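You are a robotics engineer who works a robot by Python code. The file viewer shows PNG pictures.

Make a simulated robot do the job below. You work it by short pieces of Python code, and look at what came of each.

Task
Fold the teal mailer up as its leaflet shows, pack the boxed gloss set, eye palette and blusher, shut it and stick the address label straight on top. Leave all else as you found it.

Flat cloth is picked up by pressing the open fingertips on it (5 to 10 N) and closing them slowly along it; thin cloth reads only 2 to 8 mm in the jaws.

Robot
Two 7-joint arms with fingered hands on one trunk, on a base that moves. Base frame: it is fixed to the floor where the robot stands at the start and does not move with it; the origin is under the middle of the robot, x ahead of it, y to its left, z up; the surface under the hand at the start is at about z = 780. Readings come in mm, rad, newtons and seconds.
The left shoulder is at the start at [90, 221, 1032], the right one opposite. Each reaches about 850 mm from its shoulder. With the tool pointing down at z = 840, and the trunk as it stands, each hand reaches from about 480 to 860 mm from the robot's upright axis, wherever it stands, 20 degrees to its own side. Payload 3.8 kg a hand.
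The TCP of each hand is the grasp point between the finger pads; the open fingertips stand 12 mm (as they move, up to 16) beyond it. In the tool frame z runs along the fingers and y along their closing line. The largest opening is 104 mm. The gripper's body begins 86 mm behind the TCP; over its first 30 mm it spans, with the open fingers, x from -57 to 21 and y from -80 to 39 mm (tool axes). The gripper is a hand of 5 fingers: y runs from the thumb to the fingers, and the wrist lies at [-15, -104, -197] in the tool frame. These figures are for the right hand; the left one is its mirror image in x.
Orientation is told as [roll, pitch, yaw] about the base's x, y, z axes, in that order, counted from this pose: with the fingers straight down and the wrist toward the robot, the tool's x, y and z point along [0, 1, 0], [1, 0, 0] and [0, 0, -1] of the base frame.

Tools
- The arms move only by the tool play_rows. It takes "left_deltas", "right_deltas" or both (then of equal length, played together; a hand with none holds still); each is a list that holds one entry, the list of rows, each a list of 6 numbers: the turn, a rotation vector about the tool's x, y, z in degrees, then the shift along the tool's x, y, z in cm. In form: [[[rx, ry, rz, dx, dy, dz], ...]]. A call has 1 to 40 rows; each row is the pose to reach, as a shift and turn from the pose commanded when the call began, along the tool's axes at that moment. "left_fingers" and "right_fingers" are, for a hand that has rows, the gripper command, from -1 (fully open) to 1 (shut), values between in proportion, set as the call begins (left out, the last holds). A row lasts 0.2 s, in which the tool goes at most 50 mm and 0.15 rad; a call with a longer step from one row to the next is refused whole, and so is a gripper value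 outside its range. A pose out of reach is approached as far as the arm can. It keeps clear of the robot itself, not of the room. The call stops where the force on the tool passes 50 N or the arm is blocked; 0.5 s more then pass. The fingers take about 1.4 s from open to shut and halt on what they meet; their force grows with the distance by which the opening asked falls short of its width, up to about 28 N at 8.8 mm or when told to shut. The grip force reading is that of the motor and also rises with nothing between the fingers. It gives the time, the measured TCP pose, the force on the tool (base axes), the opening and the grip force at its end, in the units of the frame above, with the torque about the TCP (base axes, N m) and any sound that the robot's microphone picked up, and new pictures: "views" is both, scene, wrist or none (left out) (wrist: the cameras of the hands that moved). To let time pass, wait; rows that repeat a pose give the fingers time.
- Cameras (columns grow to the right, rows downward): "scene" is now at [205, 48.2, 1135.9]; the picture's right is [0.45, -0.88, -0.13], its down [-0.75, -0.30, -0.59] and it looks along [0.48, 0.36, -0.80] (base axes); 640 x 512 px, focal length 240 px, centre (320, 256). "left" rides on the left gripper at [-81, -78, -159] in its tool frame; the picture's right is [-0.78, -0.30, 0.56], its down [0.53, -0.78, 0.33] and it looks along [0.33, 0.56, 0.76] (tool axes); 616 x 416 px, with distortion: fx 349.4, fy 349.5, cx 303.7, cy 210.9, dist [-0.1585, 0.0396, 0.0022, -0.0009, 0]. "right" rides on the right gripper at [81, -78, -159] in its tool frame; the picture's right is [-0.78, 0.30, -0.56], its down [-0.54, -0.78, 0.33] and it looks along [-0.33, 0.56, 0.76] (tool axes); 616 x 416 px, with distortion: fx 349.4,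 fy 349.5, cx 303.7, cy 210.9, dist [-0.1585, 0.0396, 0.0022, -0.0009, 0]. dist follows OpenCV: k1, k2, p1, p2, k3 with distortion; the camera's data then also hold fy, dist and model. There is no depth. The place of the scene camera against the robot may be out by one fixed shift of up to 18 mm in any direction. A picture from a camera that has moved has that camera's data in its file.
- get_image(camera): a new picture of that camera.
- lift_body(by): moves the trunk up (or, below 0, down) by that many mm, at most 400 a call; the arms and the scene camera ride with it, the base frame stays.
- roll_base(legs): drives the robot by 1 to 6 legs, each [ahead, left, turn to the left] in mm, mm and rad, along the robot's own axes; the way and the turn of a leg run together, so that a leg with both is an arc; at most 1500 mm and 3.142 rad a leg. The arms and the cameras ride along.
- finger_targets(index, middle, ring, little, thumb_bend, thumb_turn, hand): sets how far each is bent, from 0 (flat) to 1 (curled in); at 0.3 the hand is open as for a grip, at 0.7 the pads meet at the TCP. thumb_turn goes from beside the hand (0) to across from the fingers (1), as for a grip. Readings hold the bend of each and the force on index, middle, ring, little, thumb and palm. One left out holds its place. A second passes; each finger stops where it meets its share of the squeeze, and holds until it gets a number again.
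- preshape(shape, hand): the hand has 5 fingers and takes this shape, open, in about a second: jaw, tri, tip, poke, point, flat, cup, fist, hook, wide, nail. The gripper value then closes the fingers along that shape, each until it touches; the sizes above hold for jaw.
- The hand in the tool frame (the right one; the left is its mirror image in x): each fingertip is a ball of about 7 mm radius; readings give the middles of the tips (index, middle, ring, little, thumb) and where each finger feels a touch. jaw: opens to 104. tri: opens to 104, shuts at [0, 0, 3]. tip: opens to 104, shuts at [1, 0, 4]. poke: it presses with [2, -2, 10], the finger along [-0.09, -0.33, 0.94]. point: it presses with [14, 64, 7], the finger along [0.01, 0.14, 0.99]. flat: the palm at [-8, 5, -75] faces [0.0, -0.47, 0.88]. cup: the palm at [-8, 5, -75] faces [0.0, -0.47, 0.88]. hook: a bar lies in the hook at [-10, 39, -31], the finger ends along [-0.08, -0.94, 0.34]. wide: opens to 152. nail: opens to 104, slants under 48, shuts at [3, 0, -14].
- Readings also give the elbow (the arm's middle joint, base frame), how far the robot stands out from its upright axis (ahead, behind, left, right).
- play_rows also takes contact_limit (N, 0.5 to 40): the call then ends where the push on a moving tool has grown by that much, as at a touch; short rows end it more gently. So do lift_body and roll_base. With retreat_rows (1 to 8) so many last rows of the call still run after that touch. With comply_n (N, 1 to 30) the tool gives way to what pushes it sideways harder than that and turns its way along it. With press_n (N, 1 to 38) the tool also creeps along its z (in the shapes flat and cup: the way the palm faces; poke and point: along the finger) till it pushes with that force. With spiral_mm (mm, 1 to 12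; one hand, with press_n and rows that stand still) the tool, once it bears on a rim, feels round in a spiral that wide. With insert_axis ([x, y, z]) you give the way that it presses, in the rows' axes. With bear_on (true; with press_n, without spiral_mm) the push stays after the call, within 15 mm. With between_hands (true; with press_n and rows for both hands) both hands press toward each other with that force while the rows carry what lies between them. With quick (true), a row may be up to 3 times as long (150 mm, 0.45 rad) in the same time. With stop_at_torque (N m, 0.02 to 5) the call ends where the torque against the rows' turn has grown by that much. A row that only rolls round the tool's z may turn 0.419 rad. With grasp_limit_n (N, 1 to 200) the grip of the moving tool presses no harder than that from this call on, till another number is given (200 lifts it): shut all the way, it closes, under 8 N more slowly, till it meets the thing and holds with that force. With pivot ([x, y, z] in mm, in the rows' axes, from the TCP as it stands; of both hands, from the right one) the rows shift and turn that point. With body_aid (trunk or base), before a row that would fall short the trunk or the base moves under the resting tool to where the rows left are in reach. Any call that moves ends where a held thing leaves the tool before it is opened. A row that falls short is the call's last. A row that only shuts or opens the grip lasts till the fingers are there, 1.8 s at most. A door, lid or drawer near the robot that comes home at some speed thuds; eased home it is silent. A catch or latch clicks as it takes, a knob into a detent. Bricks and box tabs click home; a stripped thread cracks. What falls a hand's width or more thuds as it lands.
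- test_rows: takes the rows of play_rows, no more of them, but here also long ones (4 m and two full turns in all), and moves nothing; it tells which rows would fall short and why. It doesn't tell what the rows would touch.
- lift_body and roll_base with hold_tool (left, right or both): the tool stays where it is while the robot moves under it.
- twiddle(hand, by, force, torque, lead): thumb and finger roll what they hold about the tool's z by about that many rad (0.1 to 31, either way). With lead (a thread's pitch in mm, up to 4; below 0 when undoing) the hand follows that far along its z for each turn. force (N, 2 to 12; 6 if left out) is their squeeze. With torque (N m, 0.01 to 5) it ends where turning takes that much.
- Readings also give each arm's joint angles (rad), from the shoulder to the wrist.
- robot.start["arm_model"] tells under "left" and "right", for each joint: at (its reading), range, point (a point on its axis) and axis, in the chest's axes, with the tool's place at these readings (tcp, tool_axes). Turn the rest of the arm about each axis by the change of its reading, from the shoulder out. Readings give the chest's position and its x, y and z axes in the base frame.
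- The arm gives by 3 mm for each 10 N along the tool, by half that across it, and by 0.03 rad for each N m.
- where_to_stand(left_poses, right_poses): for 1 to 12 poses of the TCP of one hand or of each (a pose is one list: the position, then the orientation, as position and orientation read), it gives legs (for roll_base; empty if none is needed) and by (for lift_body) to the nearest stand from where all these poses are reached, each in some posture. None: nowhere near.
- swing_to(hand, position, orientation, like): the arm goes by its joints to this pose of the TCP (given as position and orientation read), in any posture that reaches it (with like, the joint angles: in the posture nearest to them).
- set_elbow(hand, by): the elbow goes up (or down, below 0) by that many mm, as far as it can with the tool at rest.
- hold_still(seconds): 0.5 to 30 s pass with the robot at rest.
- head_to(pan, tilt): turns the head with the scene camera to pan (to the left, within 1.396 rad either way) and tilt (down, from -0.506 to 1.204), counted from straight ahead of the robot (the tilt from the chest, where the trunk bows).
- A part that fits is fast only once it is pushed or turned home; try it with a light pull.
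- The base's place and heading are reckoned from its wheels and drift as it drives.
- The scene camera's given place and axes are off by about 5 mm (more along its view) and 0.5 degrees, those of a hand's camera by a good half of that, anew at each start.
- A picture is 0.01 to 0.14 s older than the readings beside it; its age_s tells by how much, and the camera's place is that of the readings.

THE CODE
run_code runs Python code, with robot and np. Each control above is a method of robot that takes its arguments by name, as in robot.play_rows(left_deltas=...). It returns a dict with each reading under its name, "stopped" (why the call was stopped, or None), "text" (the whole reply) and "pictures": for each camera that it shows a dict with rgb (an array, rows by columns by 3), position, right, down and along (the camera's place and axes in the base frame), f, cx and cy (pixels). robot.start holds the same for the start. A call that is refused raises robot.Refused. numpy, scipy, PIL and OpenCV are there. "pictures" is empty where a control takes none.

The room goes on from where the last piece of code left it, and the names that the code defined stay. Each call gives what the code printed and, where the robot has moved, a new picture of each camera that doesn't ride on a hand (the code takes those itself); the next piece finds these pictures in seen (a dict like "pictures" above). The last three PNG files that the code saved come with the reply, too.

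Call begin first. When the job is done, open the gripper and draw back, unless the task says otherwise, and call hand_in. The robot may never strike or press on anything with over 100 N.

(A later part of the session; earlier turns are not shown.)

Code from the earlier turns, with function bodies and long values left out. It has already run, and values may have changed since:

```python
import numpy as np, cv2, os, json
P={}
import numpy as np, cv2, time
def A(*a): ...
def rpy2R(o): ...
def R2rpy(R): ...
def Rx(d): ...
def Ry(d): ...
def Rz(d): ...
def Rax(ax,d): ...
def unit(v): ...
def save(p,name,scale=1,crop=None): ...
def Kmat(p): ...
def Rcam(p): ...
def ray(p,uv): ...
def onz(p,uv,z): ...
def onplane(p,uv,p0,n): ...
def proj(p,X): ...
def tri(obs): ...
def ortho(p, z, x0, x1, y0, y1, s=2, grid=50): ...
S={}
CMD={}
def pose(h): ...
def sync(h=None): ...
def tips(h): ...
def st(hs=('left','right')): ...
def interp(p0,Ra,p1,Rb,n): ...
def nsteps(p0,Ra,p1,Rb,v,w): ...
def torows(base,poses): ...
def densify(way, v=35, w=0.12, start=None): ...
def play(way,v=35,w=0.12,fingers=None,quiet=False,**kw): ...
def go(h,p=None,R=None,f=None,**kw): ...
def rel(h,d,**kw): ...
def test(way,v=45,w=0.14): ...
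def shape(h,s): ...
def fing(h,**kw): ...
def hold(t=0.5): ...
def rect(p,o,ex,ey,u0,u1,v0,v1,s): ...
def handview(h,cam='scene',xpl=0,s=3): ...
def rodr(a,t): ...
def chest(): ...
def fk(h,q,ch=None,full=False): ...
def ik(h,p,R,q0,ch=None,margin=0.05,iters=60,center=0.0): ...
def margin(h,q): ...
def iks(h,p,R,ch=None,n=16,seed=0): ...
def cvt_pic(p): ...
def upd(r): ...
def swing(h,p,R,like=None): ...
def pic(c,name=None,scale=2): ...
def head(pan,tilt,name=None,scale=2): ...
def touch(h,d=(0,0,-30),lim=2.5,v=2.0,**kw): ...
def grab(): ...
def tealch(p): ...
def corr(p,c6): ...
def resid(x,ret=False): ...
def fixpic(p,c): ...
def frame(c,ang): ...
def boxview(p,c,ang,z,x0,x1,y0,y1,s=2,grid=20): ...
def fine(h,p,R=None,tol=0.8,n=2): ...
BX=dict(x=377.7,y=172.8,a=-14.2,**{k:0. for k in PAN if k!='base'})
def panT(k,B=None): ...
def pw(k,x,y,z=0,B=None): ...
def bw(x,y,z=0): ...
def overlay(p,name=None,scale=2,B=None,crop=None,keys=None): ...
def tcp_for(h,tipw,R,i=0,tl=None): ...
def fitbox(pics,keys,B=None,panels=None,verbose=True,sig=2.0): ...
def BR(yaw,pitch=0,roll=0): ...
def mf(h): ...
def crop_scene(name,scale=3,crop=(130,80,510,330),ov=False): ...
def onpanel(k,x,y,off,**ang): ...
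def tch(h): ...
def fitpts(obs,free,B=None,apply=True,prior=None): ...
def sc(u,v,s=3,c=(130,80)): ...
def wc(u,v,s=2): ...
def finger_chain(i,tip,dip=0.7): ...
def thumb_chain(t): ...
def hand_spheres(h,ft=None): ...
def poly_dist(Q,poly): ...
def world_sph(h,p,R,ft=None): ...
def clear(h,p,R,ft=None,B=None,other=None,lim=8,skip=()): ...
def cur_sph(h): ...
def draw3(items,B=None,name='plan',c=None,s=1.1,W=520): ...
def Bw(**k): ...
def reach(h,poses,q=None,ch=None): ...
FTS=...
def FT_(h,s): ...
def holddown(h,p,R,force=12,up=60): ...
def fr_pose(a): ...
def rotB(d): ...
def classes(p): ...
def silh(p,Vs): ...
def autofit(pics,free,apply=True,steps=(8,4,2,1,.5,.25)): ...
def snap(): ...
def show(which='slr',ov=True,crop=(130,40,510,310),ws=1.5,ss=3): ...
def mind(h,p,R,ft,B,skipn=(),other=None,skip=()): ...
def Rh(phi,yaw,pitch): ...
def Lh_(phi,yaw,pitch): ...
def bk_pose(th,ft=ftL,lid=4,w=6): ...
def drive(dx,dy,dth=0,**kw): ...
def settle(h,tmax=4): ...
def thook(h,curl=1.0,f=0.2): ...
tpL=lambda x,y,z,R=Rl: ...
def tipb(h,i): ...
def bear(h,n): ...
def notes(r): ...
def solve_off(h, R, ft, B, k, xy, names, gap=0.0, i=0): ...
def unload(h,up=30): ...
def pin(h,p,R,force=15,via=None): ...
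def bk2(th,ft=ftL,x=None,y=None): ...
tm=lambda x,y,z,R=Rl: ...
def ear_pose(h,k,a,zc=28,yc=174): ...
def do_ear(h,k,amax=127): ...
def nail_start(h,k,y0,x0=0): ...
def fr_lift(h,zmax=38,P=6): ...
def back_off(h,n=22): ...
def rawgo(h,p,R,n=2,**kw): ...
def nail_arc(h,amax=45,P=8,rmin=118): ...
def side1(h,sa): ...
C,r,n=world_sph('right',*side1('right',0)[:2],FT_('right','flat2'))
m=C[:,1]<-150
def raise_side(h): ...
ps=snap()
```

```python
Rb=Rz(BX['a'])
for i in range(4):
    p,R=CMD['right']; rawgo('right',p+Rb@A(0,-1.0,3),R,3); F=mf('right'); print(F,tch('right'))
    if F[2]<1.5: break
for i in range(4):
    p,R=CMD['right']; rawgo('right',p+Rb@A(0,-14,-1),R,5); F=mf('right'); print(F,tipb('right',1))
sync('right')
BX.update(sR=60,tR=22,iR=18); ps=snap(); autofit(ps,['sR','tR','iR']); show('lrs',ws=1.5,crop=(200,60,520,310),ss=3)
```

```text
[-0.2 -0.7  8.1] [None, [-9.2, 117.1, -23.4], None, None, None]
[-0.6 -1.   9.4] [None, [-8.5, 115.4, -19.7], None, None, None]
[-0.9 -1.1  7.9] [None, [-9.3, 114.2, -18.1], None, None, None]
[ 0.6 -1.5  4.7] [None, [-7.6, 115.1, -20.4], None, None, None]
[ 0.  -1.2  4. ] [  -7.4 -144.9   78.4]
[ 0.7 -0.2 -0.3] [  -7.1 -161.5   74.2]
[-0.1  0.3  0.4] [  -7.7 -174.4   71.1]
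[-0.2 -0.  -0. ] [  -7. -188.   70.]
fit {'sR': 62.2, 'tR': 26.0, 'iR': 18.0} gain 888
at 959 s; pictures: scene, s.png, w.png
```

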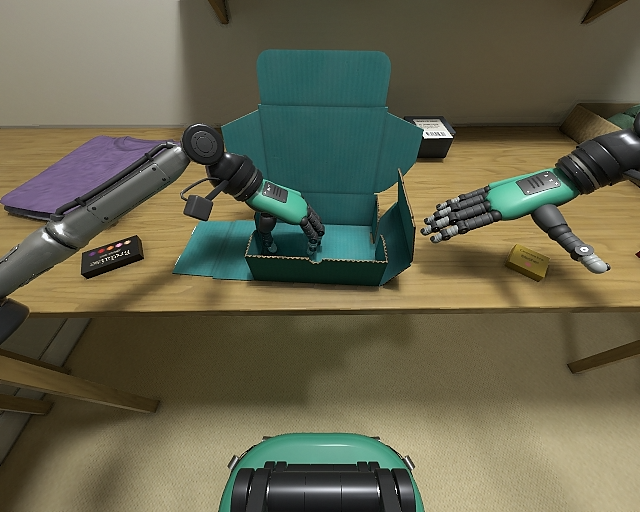

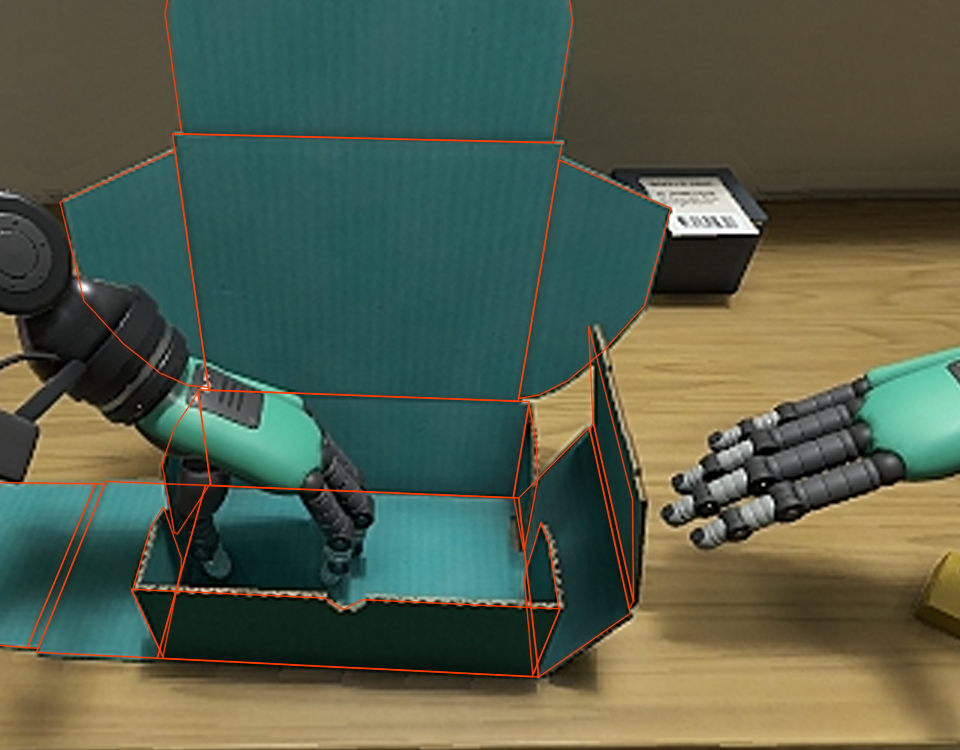

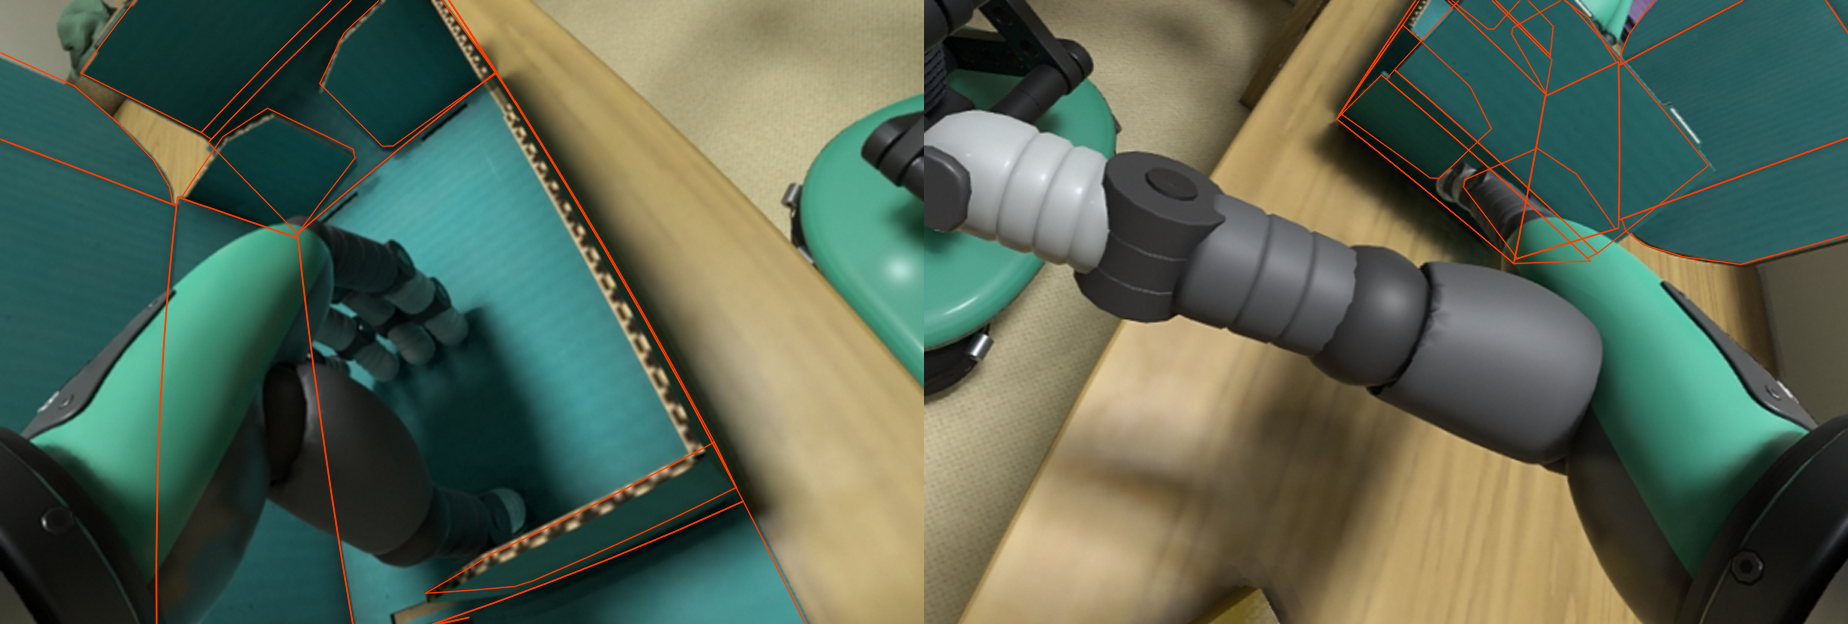

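```python
def jawft(h,op):
    u=(op+14.5)/2; k=op/104
    f=np.array([[6,u,3.5],[-11,u,4],[-28,u+.5,0],[-43,u*.93+3,-12-7*k**2],[0,-u,2.5]],float)
    if h=='left': f[:,0]*=-1
    return f
def roll_pose(h,sa,T,thumb=None,pitch=None,rho=52,x0=4,sq=0):
    s=1 if h=='left' else -1; n='L' if h=='left' else 'R'
    B=Bw(**{'s'+n:sa,'t'+n:min(T*0.55,90),'i'+n:T-min(T*0.55,90)}); Rb=Rz(BX['a'])
    Pf=Rb.T@(pw('i'+n,x0,s*(199+rho),-10.2+sq,B)-bw(0,0,0))
    if thumb is None: op=104
    else:
        Pt=A(x0,s*thumb[0],thumb[1]); v=Pf-Pt; op=np.linalg.norm(v)-14.5; pitch=-np.degrees(np.arctan2(v[2],-s*v[1]))
    R=BR(-s*90,pitch); ft=jawft(h,op)
    return bw(*Pf)-R@ft[1],R,op,B,ft
def roll_seq(h):
    n='L' if h=='left' else 'R'; T0=BX['t'+n]+BX['i'+n]; s0=BX['s'+n]
    return [dict(sa=s0-8,T=T0-4,pitch=-28),dict(sa=75,T=T0+6,pitch=-26),dict(sa=89,T=T0+14,pitch=-24),dict(sa=90,T=72,pitch=-22),dict(sa=90,T=88,pitch=-20),
     dict(sa=90,T=100,thumb=(138,58)),dict(sa=90,T=112,thumb=(129,55)),dict(sa=90,T=124,thumb=(127,51)),dict(sa=90,T=136,thumb=(126.5,46)),dict(sa=90,T=147,thumb=(126.5,42)),
     dict(sa=90,T=157,thumb=(126.5,37)),dict(sa=90,T=166,thumb=(126.5,33),rho=51),dict(sa=90,T=173,thumb=(126.5,32),rho=50),dict(sa=90,T=180,thumb=(126.5,31),rho=50)]
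for k in roll_seq('right'):
    p,R,op,B,ft=roll_pose('right',**k); B['feR']=B['beR']=90; B['back']=82
    print(k['sa'],round(k['T']),'op %.0f'%op,'pitch %.0f'%np.degrees(R2rpy(R))[1],clear('right',p,R,ft,B,lim=6,other=cur_sph('left'),skip=('feR','beR')),'|',clear('left',*pose('left'),None,B,skip=('base',),lim=25).count('iR'))
print(reach('right',[roll_pose('right',**k)[:2] for k in roll_seq('right')]))
```

```text
54.25 40 op 104 pitch -28 mid3/iR:1 idx3/iR:1 ring3/iR:2 mid2/iR:5 | 0
75 50 op 104 pitch -26 mid3/iR:1 idx3/iR:1 ring3/iR:4 | 0
89 58 op 104 pitch -24 mid3/iR:1 idx3/iR:1 ring3/iR:4 | 0
90 72 op 104 pitch -22 mid3/iR:1 idx3/iR:1 ring3/iR:5 | 0
90 88 op 104 pitch -20 mid3/iR:1 idx3/iR:1 ring3/iR:5 | 0
90 100 op 69 pitch -16 mid3/iR:1 idx3/iR:1 ring3/iR:4 | 0
90 112 op 58 pitch -11 mid3/iR:1 idx3/iR:1 th3/sR:3 ring3/iR:4 th2/sR:5 | 0
90 124 op 52 pitch -6 mid3/iR:1 idx3/iR:1 th3/sR:1 th2/sR:2 ring3/iR:4 th2/tR:4 th3/tR:6 | 0
90 136 op 46 pitch -1 th3/sR:0 mid3/iR:1 idx3/iR:1 th2/sR:1 th2/tR:3 ring3/iR:4 | 0
90 147 op 39 pitch 4 th3/sR:0 mid3/iR:1 th2/sR:1 idx3/iR:1 th2/tR:3 ring3/iR:3 | 0
90 157 op 32 pitch 6 th3/sR:0 mid3/iR:1 idx3/iR:1 th2/sR:1 ring3/iR:3 th1/sR:3 th1/tR:4 th2/tR:4 | 0
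90 166 op 25 pitch 7 th3/sR:0 mid3/iR:1 idx3/iR:1 th2/sR:2 ring3/iR:2 th1/sR:3 th1/tR:4 th2/tR:6 | 0
90 173 op 19 pitch 8 th3/sR:0 mid3/iR:1 idx3/iR:1 ring3/iR:2 th2/sR:2 th1/sR:4 th1/tR:4 | 0
90 180 op 13 pitch 11 th3/sR:0 mid3/iR:1 idx3/iR:1 ring3/iR:2 th2/sR:2 th1/sR:3 th1/tR:4 lit3/iR:6 | 0
('0.40 0.65 0.66 0.65 0.65 0.64 0.64 0.65 0.65 0.66 0.66 0.66 0.67 0.67', [1.56, 0.83, -1.26, 1.84, 1.65, -1.34, -0.56])
at 959 s; pictures: none, as the robot has not moved
```

```python
rel('right',(0,-50,60)); shape('right','jaw'); go('right',f=-1); print(settle('right').tolist())
SEQ=roll_seq('right')
def roll_step(h,k,n=None):
    p,R,op,B,ft=roll_pose(h,**k); o='left' if h=='right' else 'right'
    n=n or max(4,nsteps(*CMD[h],p,R,5,0.04)); rawgo(h,p,R,n,**{h+'_fingers':float(np.clip(1-op/52,-1,1))}); stop=S['stopped']; notes(S['last'])
    F=mf(h); notes(S['last']); print(round(k['sa']),round(k['T']),'op %.0f/%.0f'%(op,S[h+'_opening']),F,S[h+'_finger forces'],'other',S[o+'_mean force'],stop or '')
    return F
p,R,_,_,_=roll_pose('right',**SEQ[0]); go('right',p+Rb@A(0,-25,0),R); fine('right',p,R)
for k in SEQ[1:9]:
    F=roll_step('right',k)
    if np.linalg.norm(F)>14: break
BX.update(sR=90,tR=75,iR=61,feR=90,beR=90); ps=snap(); show('lrs',ws=1.5,crop=(200,60,520,310),ss=3)
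```

```text
[[5.2, 57.4, 3.4], [-11.9, 58.4, 4.5], [-28.1, 60.3, -0.5], [-43.0, 56.0, -19.6], [0.2, -59.2, 1.6]]
75 50 op 104/99 [0.2 0.  0.4] [0.0, 0.5, 0.0, 0.1, 0.1, 0.0] other [ 0.2  1.2 22.6] 
89 58 op 104/99 [-0.  -0.3  0.1] [0.1, 0.7, 0.0, 0.1, 0.1, 0.0] other [ 0.5  1.5 21.3] 
90 72 op 104/99 [-0.2 -0.3  0.8] [0.0, 1.0, 0.0, 0.0, 0.0, 0.0] other [ 1.   1.2 22.1] 
90 88 op 104/99 [ 0.7 -0.4  1.3] [0.0, 1.6, 0.1, 0.0, 0.0, 0.1] other [ 1.2  1.4 21. ] 
90 100 op 69/68 [-0.1 -0.8  2. ] [0.0, 1.4, 0.0, 0.0, 0.0, 0.0] other [ 0.5  0.9 21.2] 
90 112 op 58/58 [-0.1  0.   1.6] [0.0, 1.4, 0.0, 0.1, 0.0, 0.0] other [ 0.8  0.7 21.8] 
90 124 op 52/52 [0.1 0.5 3.8] [0.0, 3.3, 0.1, 0.0, 0.0, 0.0] other [ 0.8  1.4 21.6] 
90 136 op 46/47 [-0.2  2.5 10. ] [0.7, 9.2, 0.0, 0.0, 0.0, 0.0] other [ 1.   0.8 21. ]
at 982 s; pictures: scene, s.png, w.png
```

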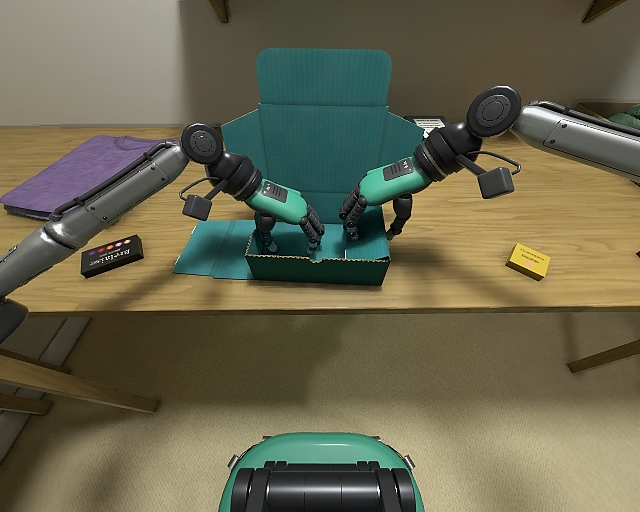

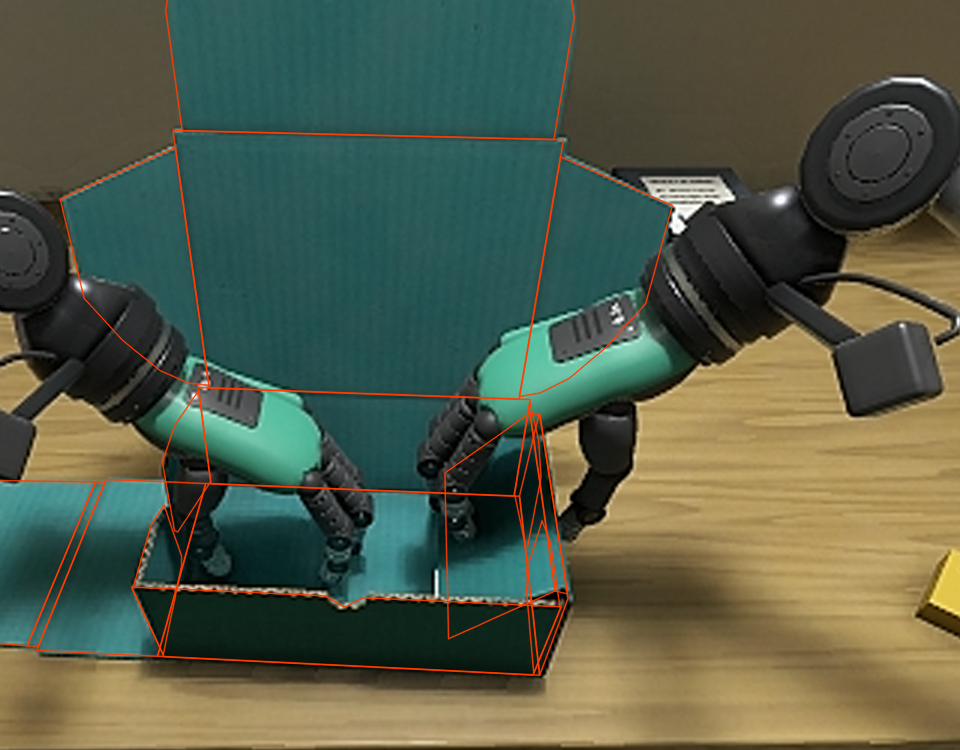

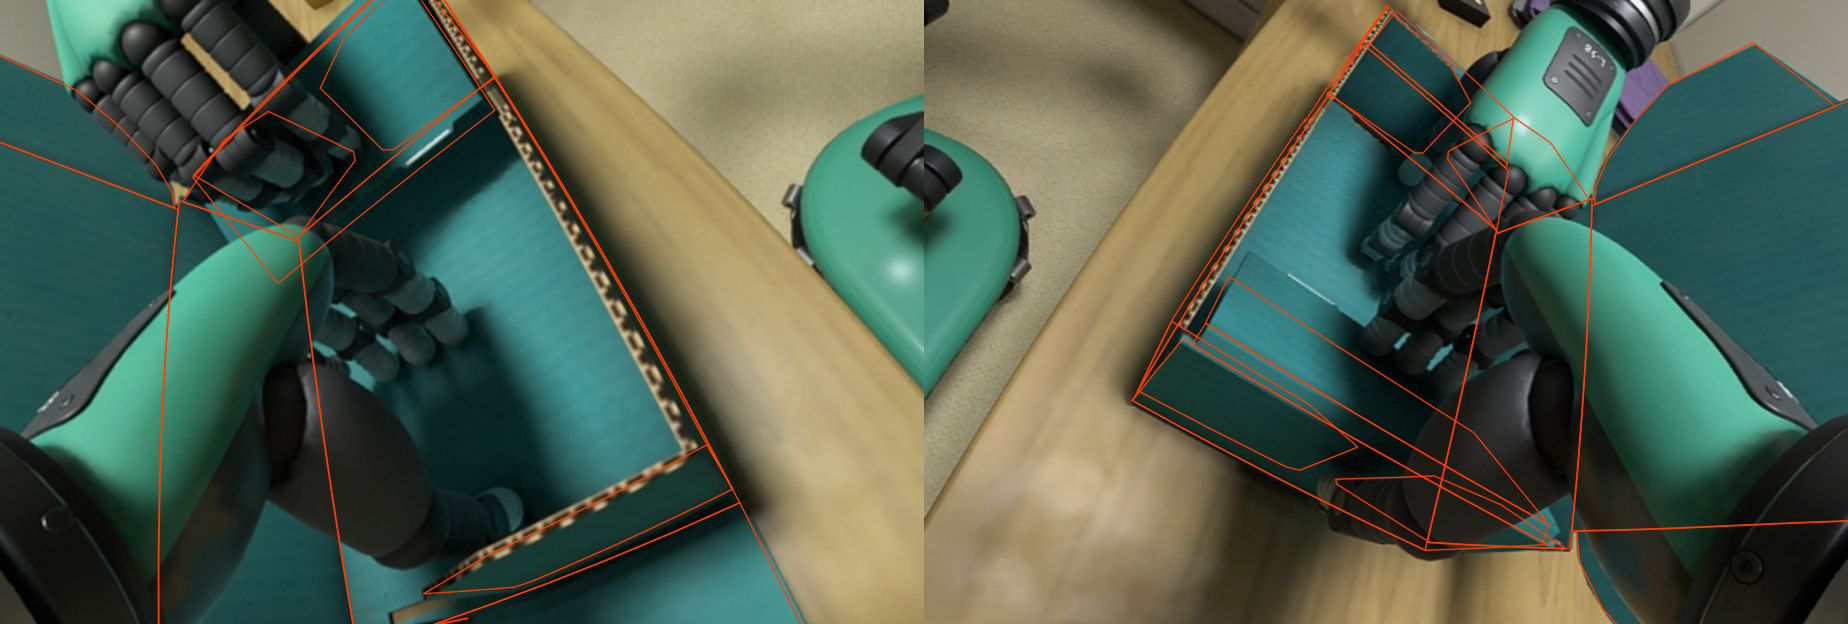

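```python
save(P['wr'],'a.png',3.5,(130,130,460,400)); save(P['wl'],'b.png',3.5,(80,0,380,220)); save(P['s'],'c.png',7,(320,170,430,295))
print(tch('right'),S['right_fingertips'],[tipb('right',i) for i in (0,1,4)])
```

```text
[[5.6, 25.6, 9.2], [-13.5, 29.8, 12.5], None, None, None] [[6.0, 29.9, 4.3], [-10.9, 31.1, 4.0], [-28.2, 30.1, -0.1], [-42.2, 33.3, -12.5], [0.1, -30.5, 3.1]] [array([-11.8, -65. ,  53.5]), array([  5.1, -63.8,  53.9]), array([  -6. , -125.4,   52.9])]
at 982 s; pictures: a.png, b.png, c.png
```

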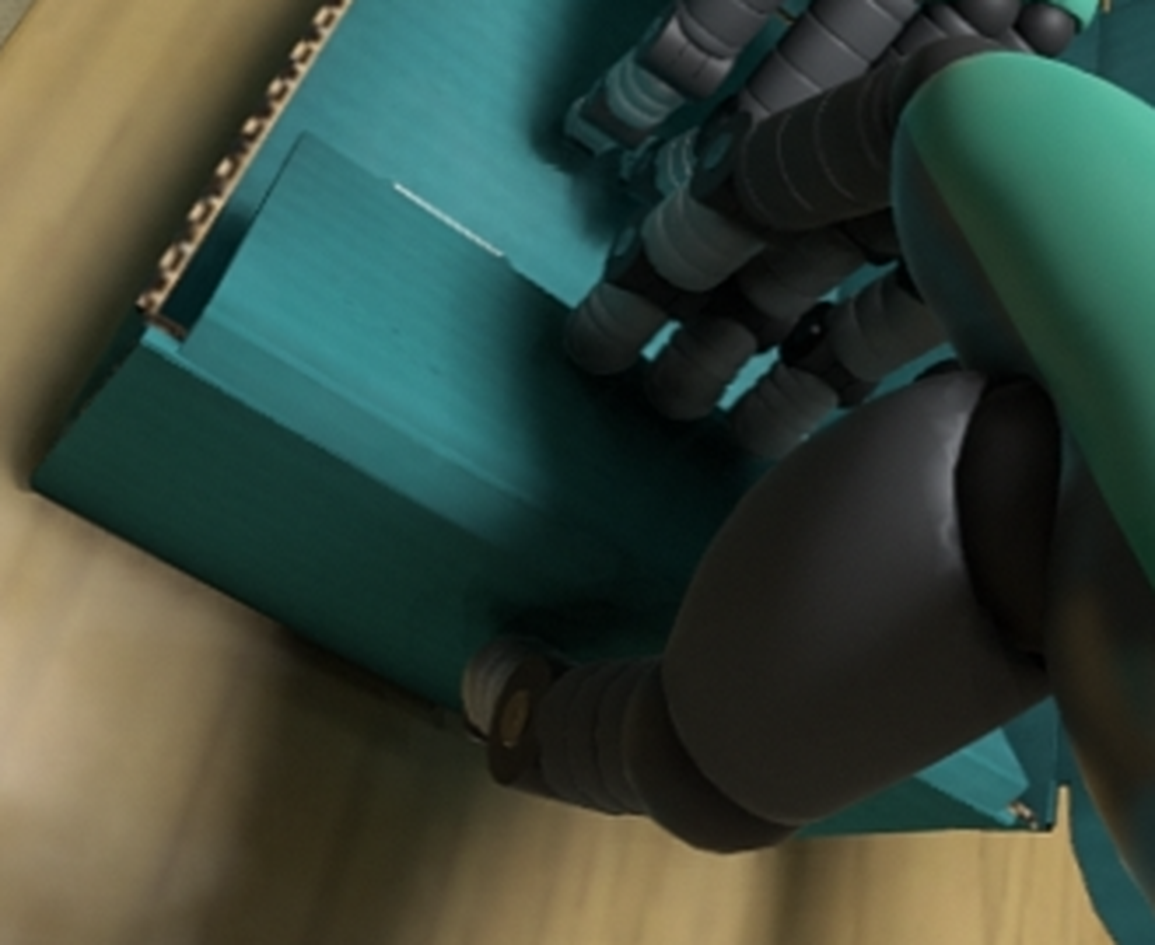

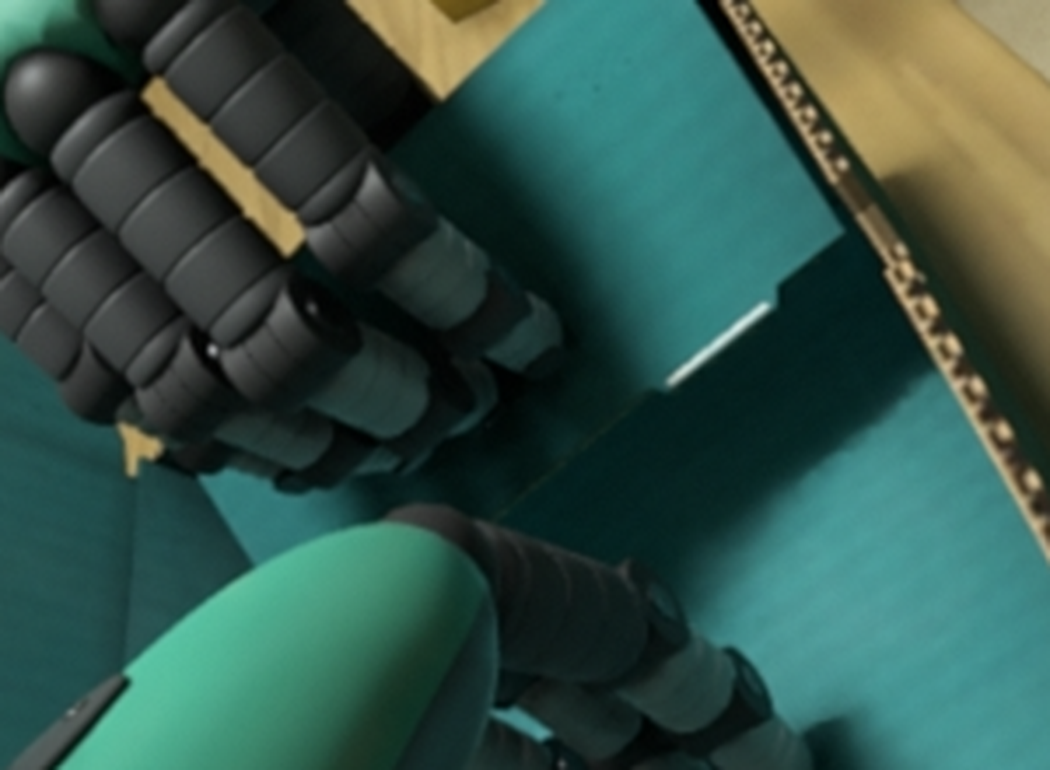

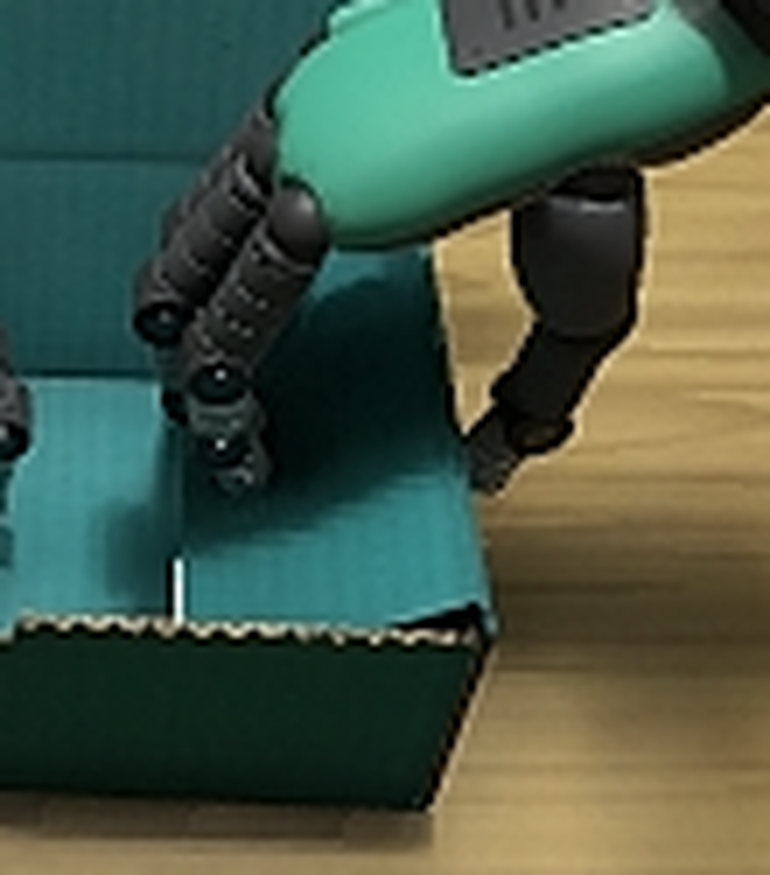

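```python
for k in [SEQ[7],SEQ[6],SEQ[5]]: roll_step('right',k)
p,R=CMD['right']
for d_ in [(0,-12,12),(0,-20,20),(0,-25,20)]:
    p=p+Rb@A(*d_); rawgo('right',p,R,6); print(mf('right'))
rawgo('right',p+Rb@A(0,-50,45),R,5); hold(0.5); sync('right')
go('right',bw(-20,-330,190),BR(80,-5),f=-1)
BX.update(sR=65,tR=50,iR=35,feR=87,beR=94); ps=snap(); autofit(ps,['sR','tR','iR','back','lid']); show('lrs',ws=1.5,crop=(200,60,520,310),ss=3)
```

```text
90 124 op 52/52 [-0.1  0.2  0.9] [0.0, 0.9, 0.1, 0.1, 0.0, 0.1] other [ 0.8  0.6 20.7] 
90 112 op 58/58 [0.5 0.2 0.8] [0.1, 0.8, 0.0, 0.1, 0.0, 0.0] other [ 0.7  0.9 22.1] 
90 100 op 69/68 [-0.3  0.2  0.4] [0.0, 0.6, 0.0, 0.0, 0.0, 0.1] other [ 0.4  1.1 20.8] 
[0.2 0.3 0.2]
[0.1 0.1 0.1]
[-0.2  0.3  0.1]
fit {'sR': 73.5, 'tR': 50.2, 'iR': 35.0, 'back': 77.8, 'lid': 2.8} gain 2556
at 997 s; pictures: scene, s.png, w.png
```

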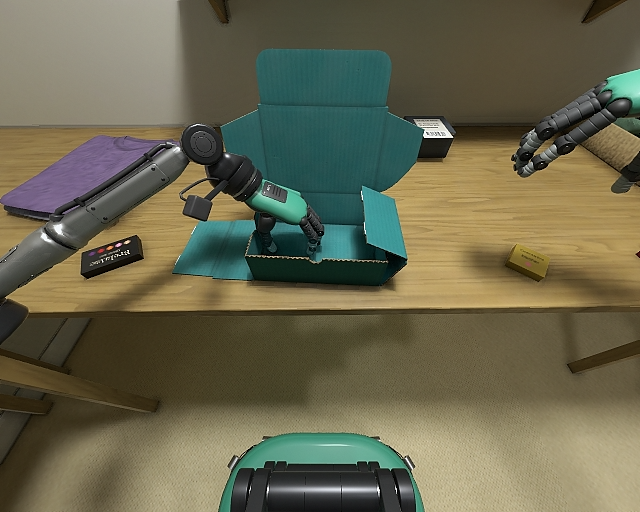

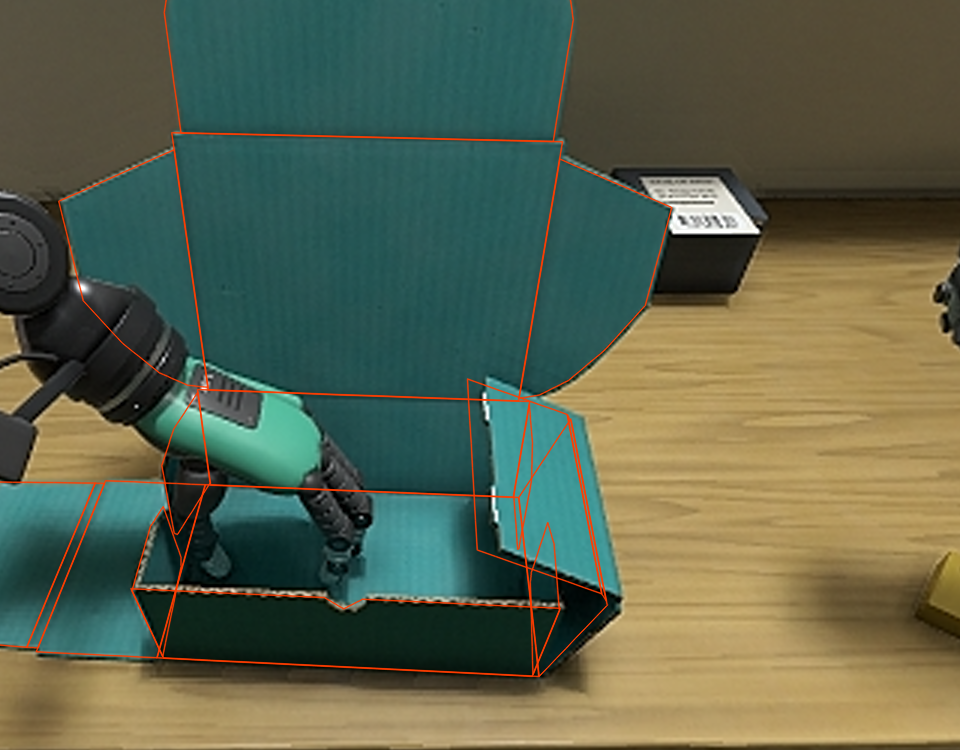

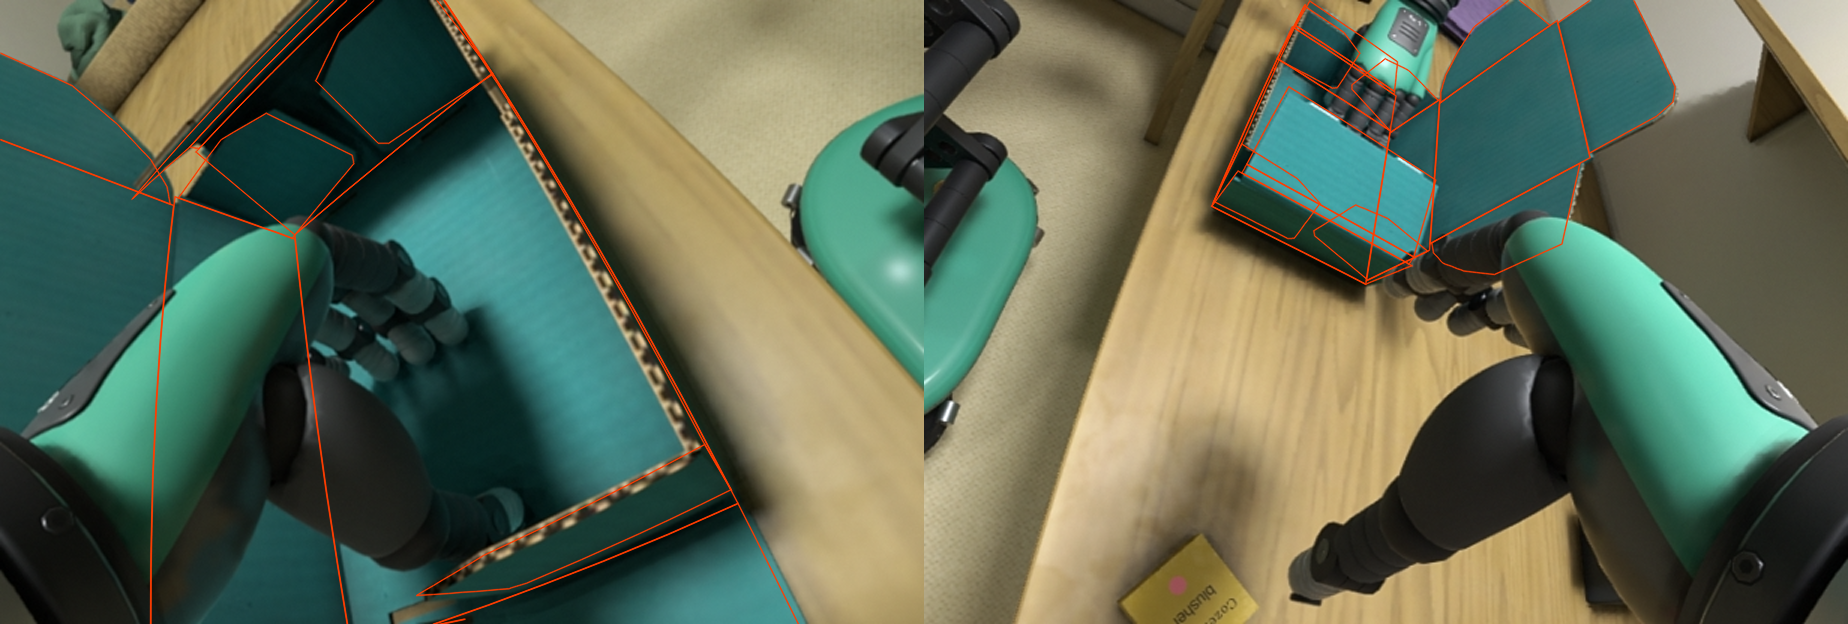

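```python
fitpts([(P['s'],'iR',(-71,-271.5,-2.6),sc(499,549,3,(200,60))),(P['s'],'iR',(71,-271.5,-2.6),sc(487,379,3,(200,60))),(P['s'],'sR',(-77,-192,-2.6),sc(622,602,3,(200,60)))],['sR','tR'])
def nudge(h,th,pitch=-25):
    s=1 if h=='left' else -1; n='L' if h=='left' else 'R'; B=Bw(back=th); R=BR(-s*95,pitch); ft=FT_(h,'jaw')
    return tcp_for(h,pw('w'+n,225,s*135,-10.5,B),R,tl=ft[0]),R,B
for th in(70,78,85,92,95):
    p,R,B=nudge('right',th); print(th,clear('right',p,R,FT_('right','jaw'),B),'| L',clear('left',*pose('left'),None,B,skip=('base',),lim=20))
print(reach('right',[nudge('right',t)[:2] for t in(68,80,95)]))
```

```text
{'sR': 66.6, 'tR': 55.4} res [-0.2 -0.2 -0.9 -0.6  1.1  2.8]
70 idx1/wR:-9 idx2/wR:-8 idx3/wR:-2 mid1/wR:4 mid2/wR:5 | L th3/table:4 mid3/table:5 idx3/table:5 ring3/table:8 th1/feL:13 th2/feL:16 th3/feL:17 mid2/table:18 idx2/table:18
78 idx1/wR:-5 idx2/wR:-4 idx3/wR:-0 | L th3/table:4 mid3/table:5 idx3/table:5 ring3/table:8 th1/feL:13 th2/feL:16 th3/feL:17 mid2/table:18 idx2/table:18
85 idx1/wR:-0 idx2/wR:0 idx3/wR:1 | L th3/table:4 mid3/table:5 idx3/table:5 ring3/table:8 th1/feL:13 th2/feL:16 th3/feL:17 mid2/table:18 idx2/table:18
92 idx3/wR:1 idx2/wR:2 idx1/wR:3 | L wrist/wL:-1 th3/table:4 mid3/table:5 idx3/table:5 ring3/table:8 th1/feL:13 th2/feL:16 th3/feL:17 mid2/table:18
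95 idx3/wR:1 idx2/wR:2 idx1/wR:5 | L wrist/wL:-10 th3/table:4 mid3/table:5 idx3/table:5 ring3/table:8 th1/feL:13 th2/feL:16 wrist/lid:17 palm/lid:17
('0.37 0.39 0.44', [1.31, 0.77, -0.65, 1.28, 2.07, -1.57, -1.16])
at 997 s; pictures: none, as the robot has not moved
```

```python
p,R,_=nudge('right',66)
play({'right':[(p+Rb@A(0,-75,10),R),(p,R)]})
for th in(78,85,90,93):
    go('right',*nudge('right',th)[:2],v=5); print(th,mf('right'),S['right_finger forces'],S['left_mean force'],tch('left'))
BX['back']=91; ps=snap(); autofit(ps,['back','lid','wL']); show('l',ws=1.5); os.rename('w.png','w0.png')
hold(6)
for th in(88,84,80,74):
    go('right',*nudge('right',th)[:2],v=3); print(th,mf('right'),S['right_finger forces'])
rel('right',Rb@A(8,-75,10)); go('right',bw(-20,-330,190),BR(80,-5))
BX['back']=84; ps=snap(); autofit(ps,['back','lid','wL']); show('lrs',ws=1.5,crop=(200,20,520,310),ss=2.5)
```

```text
!! right off by 3.6 mm 0.006 rad
78 [ 0.6  0.  -0. ] [0.1, 0.0, 0.0, 0.1, 0.0, 0.1] [ 0.1  1.3 22.2] [None, None, None, None, [-4.1, -43.0, 12.1]]
85 [ 0.4 -0.3 -0. ] [0.1, 0.0, 0.1, 0.1, 0.0, 0.0] [ 0.5  1.5 21.5] [None, None, None, None, [-3.3, -42.5, 10.5]]
90 [ 0.3 -0.1  0.2] [0.1, 0.0, 0.0, 0.0, 0.0, 0.0] [ 0.6  1.8 21.2] [None, None, None, None, [-4.3, -41.7, 11.1]]
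93 [1.  0.2 0.1] [1.0, 0.1, 0.0, 0.1, 0.1, 0.1] [-0.2  1.6 21.9] [None, None, None, None, [-3.9, -41.8, 11.2]]
fit {'back': 92.5, 'lid': 2.0, 'wL': 13.8} gain 1856
88 [-0.2 -0.1 -0.2] [0.0, 0.0, 0.1, 0.0, 0.1, 0.0]
84 [-0.2  0.1 -0.2] [0.0, 0.0, 0.1, 0.0, 0.1, 0.0]
80 [ 0.1 -0.   0. ] [0.0, 0.0, 0.0, 0.1, 0.0, 0.0]
74 [-0.  -0.  -0.5] [0.0, 0.1, 0.0, 0.0, 0.0, 0.0]
fit {'back': 84.0, 'lid': 5.2, 'wL': 17.8} gain 1833
at 1029 s; pictures: scene, w0.png, s.png, w.png
```

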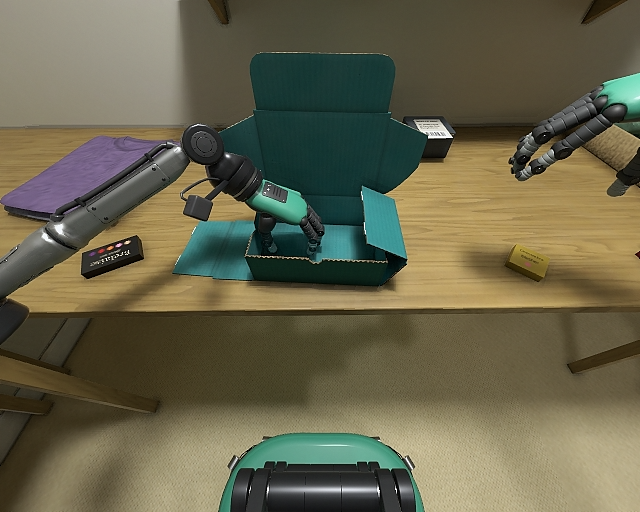

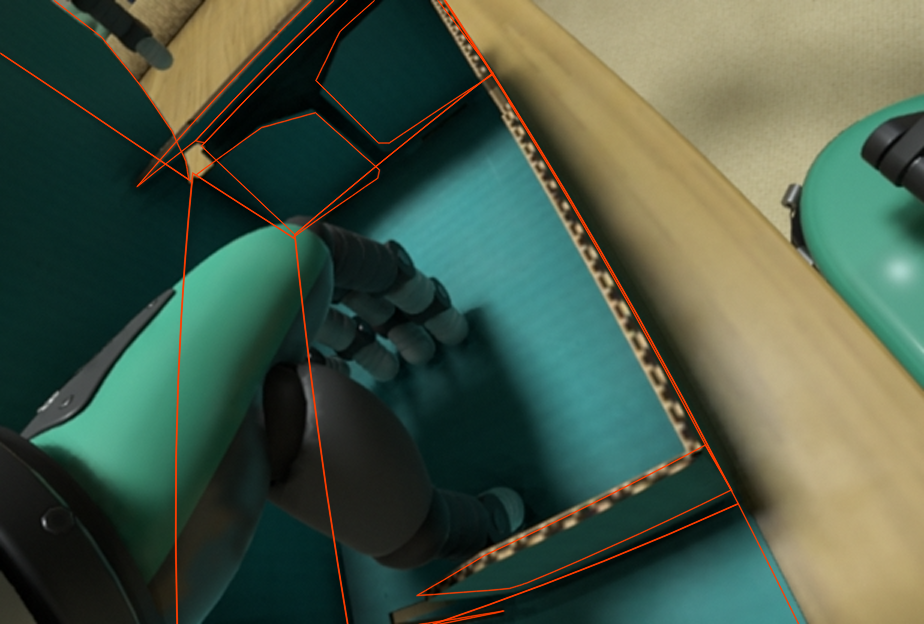

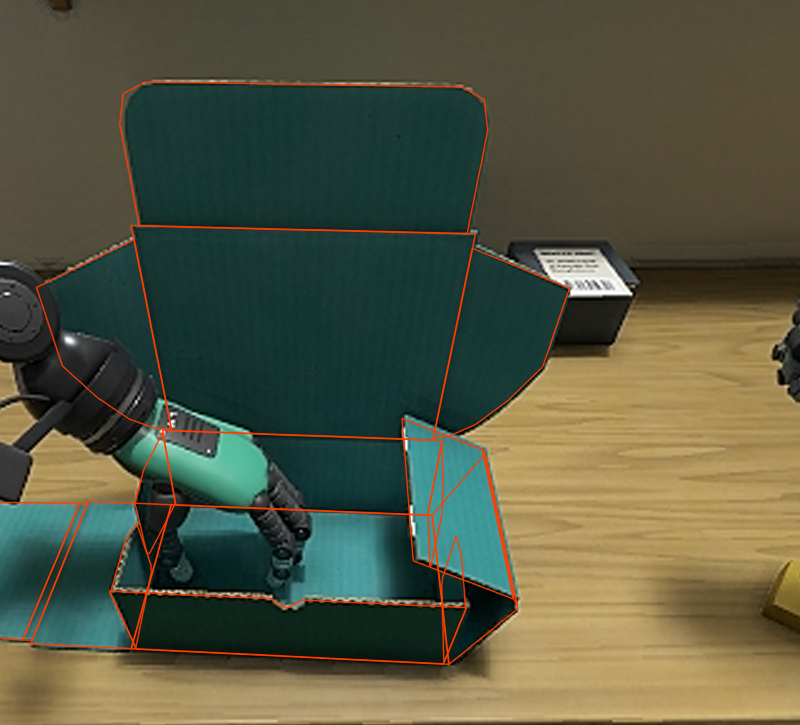

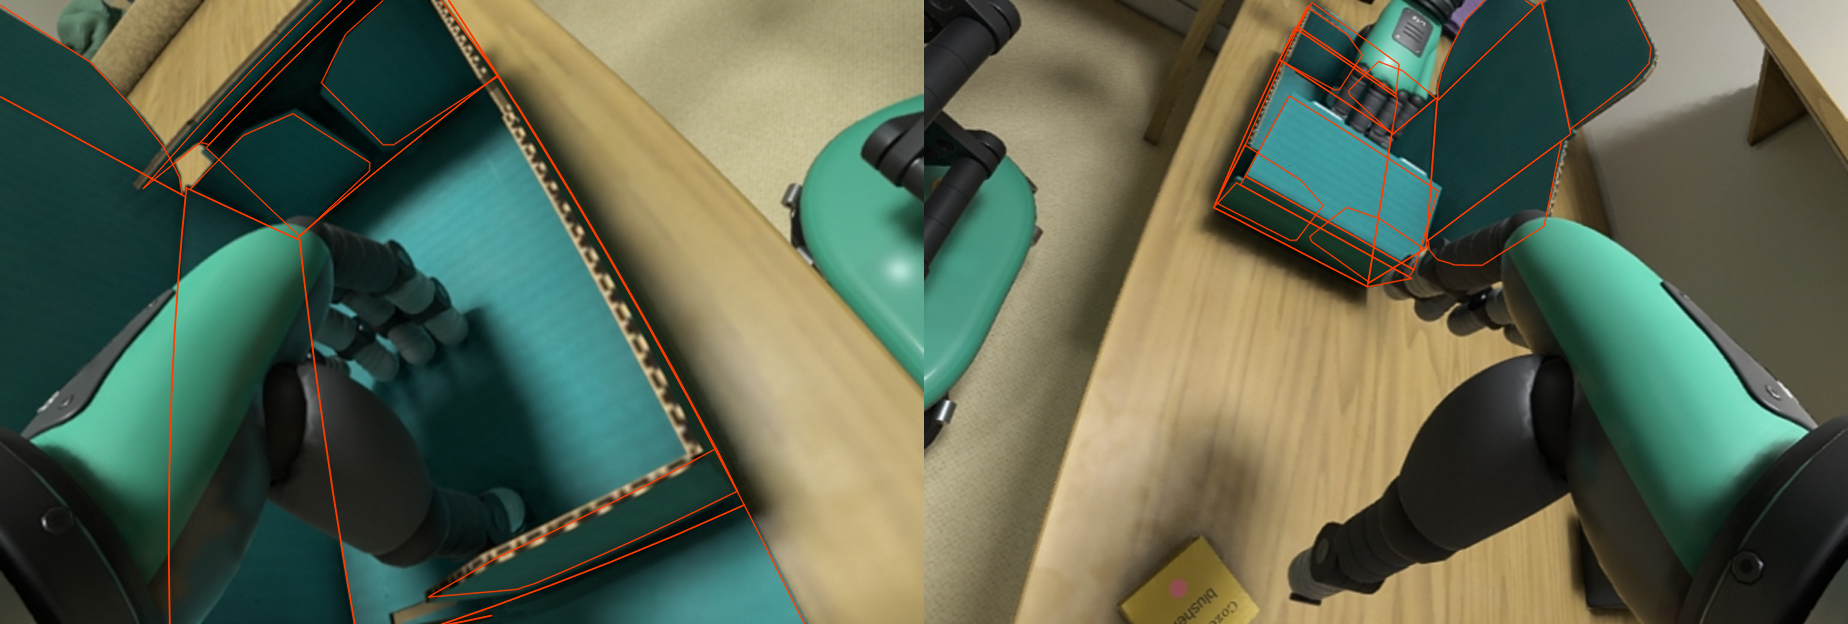

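```python
BX.update(back=85,lid=4)
k0=dict(sa=60,T=82,pitch=-22); p,R,_,B,ft=roll_pose('right',**k0); print(clear('right',p,R,ft,None,lim=12))
play({'right':[(p+Rb@A(0,-30,35),R)]}); fine('right',p,R)
for k in [dict(sa=72,T=89,pitch=-21),dict(sa=82,T=92,pitch=-20),dict(sa=90,T=94,pitch=-19)]+SEQ[5:9]:
    F=roll_step('right',k)
    if np.linalg.norm(F)>9: break
```

```text
72 89 op 104/98 [ 0.  -0.1  0.4] [0.0, 0.2, 0.1, 0.0, 0.1, 0.0] other [ 0.5  0.9 21.6] 
82 92 op 104/98 [-0.4  0.   0.4] [0.0, 0.3, 0.0, 0.0, 0.0, 0.0] other [-0.2  0.6 21.6] 
90 94 op 104/98 [ 0.  -0.1  0.5] [0.2, 0.2, 0.0, 0.0, 0.1, 0.0] other [ 0.2  0.8 21. ] 
90 100 op 69/69 [-0.2 -0.4  0.6] [0.1, 0.5, 0.0, 0.0, 0.0, 0.0] other [ 0.1  0.5 22.3] 
90 112 op 58/57 [-0.4 -0.2  1.3] [0.0, 0.7, 0.1, 0.0, 0.0, 0.0] other [ 0.7  0.6 21.1] 
90 124 op 52/51 [-0.3  0.5  1. ] [0.1, 0.9, 0.0, 0.1, 0.0, 0.1] other [ 0.7  0.4 21.4] 
90 136 op 46/41 [ 0.3 -1.9  2.2] [0.4, 0.1, 0.7, 0.0, 1.3, 0.0] other [ 0.2  0.1 21.1]
at 1048 s; pictures: scene
```

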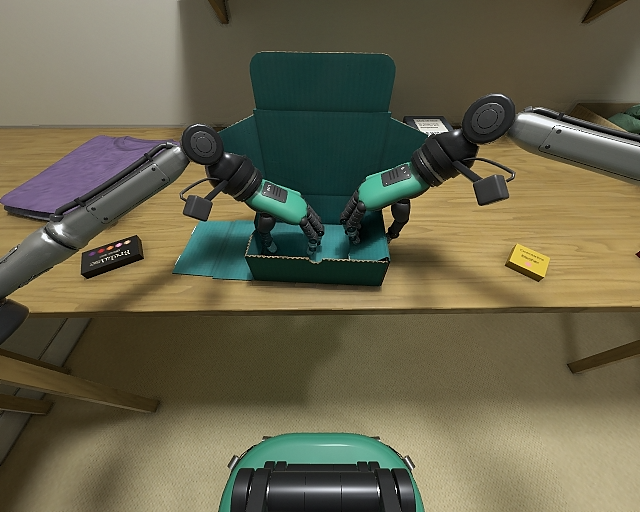

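```python
for k in SEQ[9:]:
    F=roll_step('right',k); print('    ',[tipb('right',i) for i in (0,1,2,4)])
    if np.linalg.norm(F)>12: break
BX.update(sR=90,tR=90,iR=90,feR=90,beR=90); ps=snap(); show('lr',ws=1.5,ov=False)
```

```text
90 147 op 39/38 [ 0.3 -0.1  1.9] [0.4, 0.3, 0.8, 0.0, 0.6, 0.1] other [ 0.2  1.1 21.2] 
     [array([-14. , -72.8,  38.5]), array([  4. , -73. ,  37.8]), array([ 21.2, -76.5,  42.3]), array([  -8. , -124.9,   43.2])]
90 157 op 32/32 [-0.1 -0.3  2. ] [0.4, 0.1, 0.5, 0.0, 0.6, 0.1] other [ 0.4  1.  21.6] 
     [array([-14.3, -79.6,  32.9]), array([  2.7, -79.1,  31.6]), array([ 19. , -81.8,  36.1]), array([  -8.3, -126.1,   38.1])]
90 166 op 25/25 [ 0.  -0.1  1.7] [0.7, 0.1, 0.6, 0.1, 0.7, 0.1] other [ 0.2  0.9 21.8] 
     [array([-13.9, -88.7,  29.3]), array([  3.7, -87.8,  28.6]), array([ 19.2, -89.8,  33.5]), array([  -7.1, -126.4,   33.7])]
90 173 op 19/18 [-0.2 -0.2  1.3] [1.4, 0.4, 0.2, 0.0, 2.5, 0.1] other [ 0.4  0.7 21.8] 
     [array([-14. , -93.7,  26.6]), array([  3.3, -93.7,  28.4]), array([ 20. , -93.8,  30.9]), array([  -7. , -122.1,   32.8])]
90 180 op 13/11 [0.1 0.9 1.6] [1.6, 0.9, 0.2, 0.1, 1.4, 0.1] other [-0.   0.7 21.5] 
     [array([-13.6, -98.1,  25.9]), array([  3.2, -98.5,  25.2]), array([ 20.1, -97.7,  29. ]), array([  -8. , -123.2,   31.4])]
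at 1058 s; pictures: scene, w.png
```

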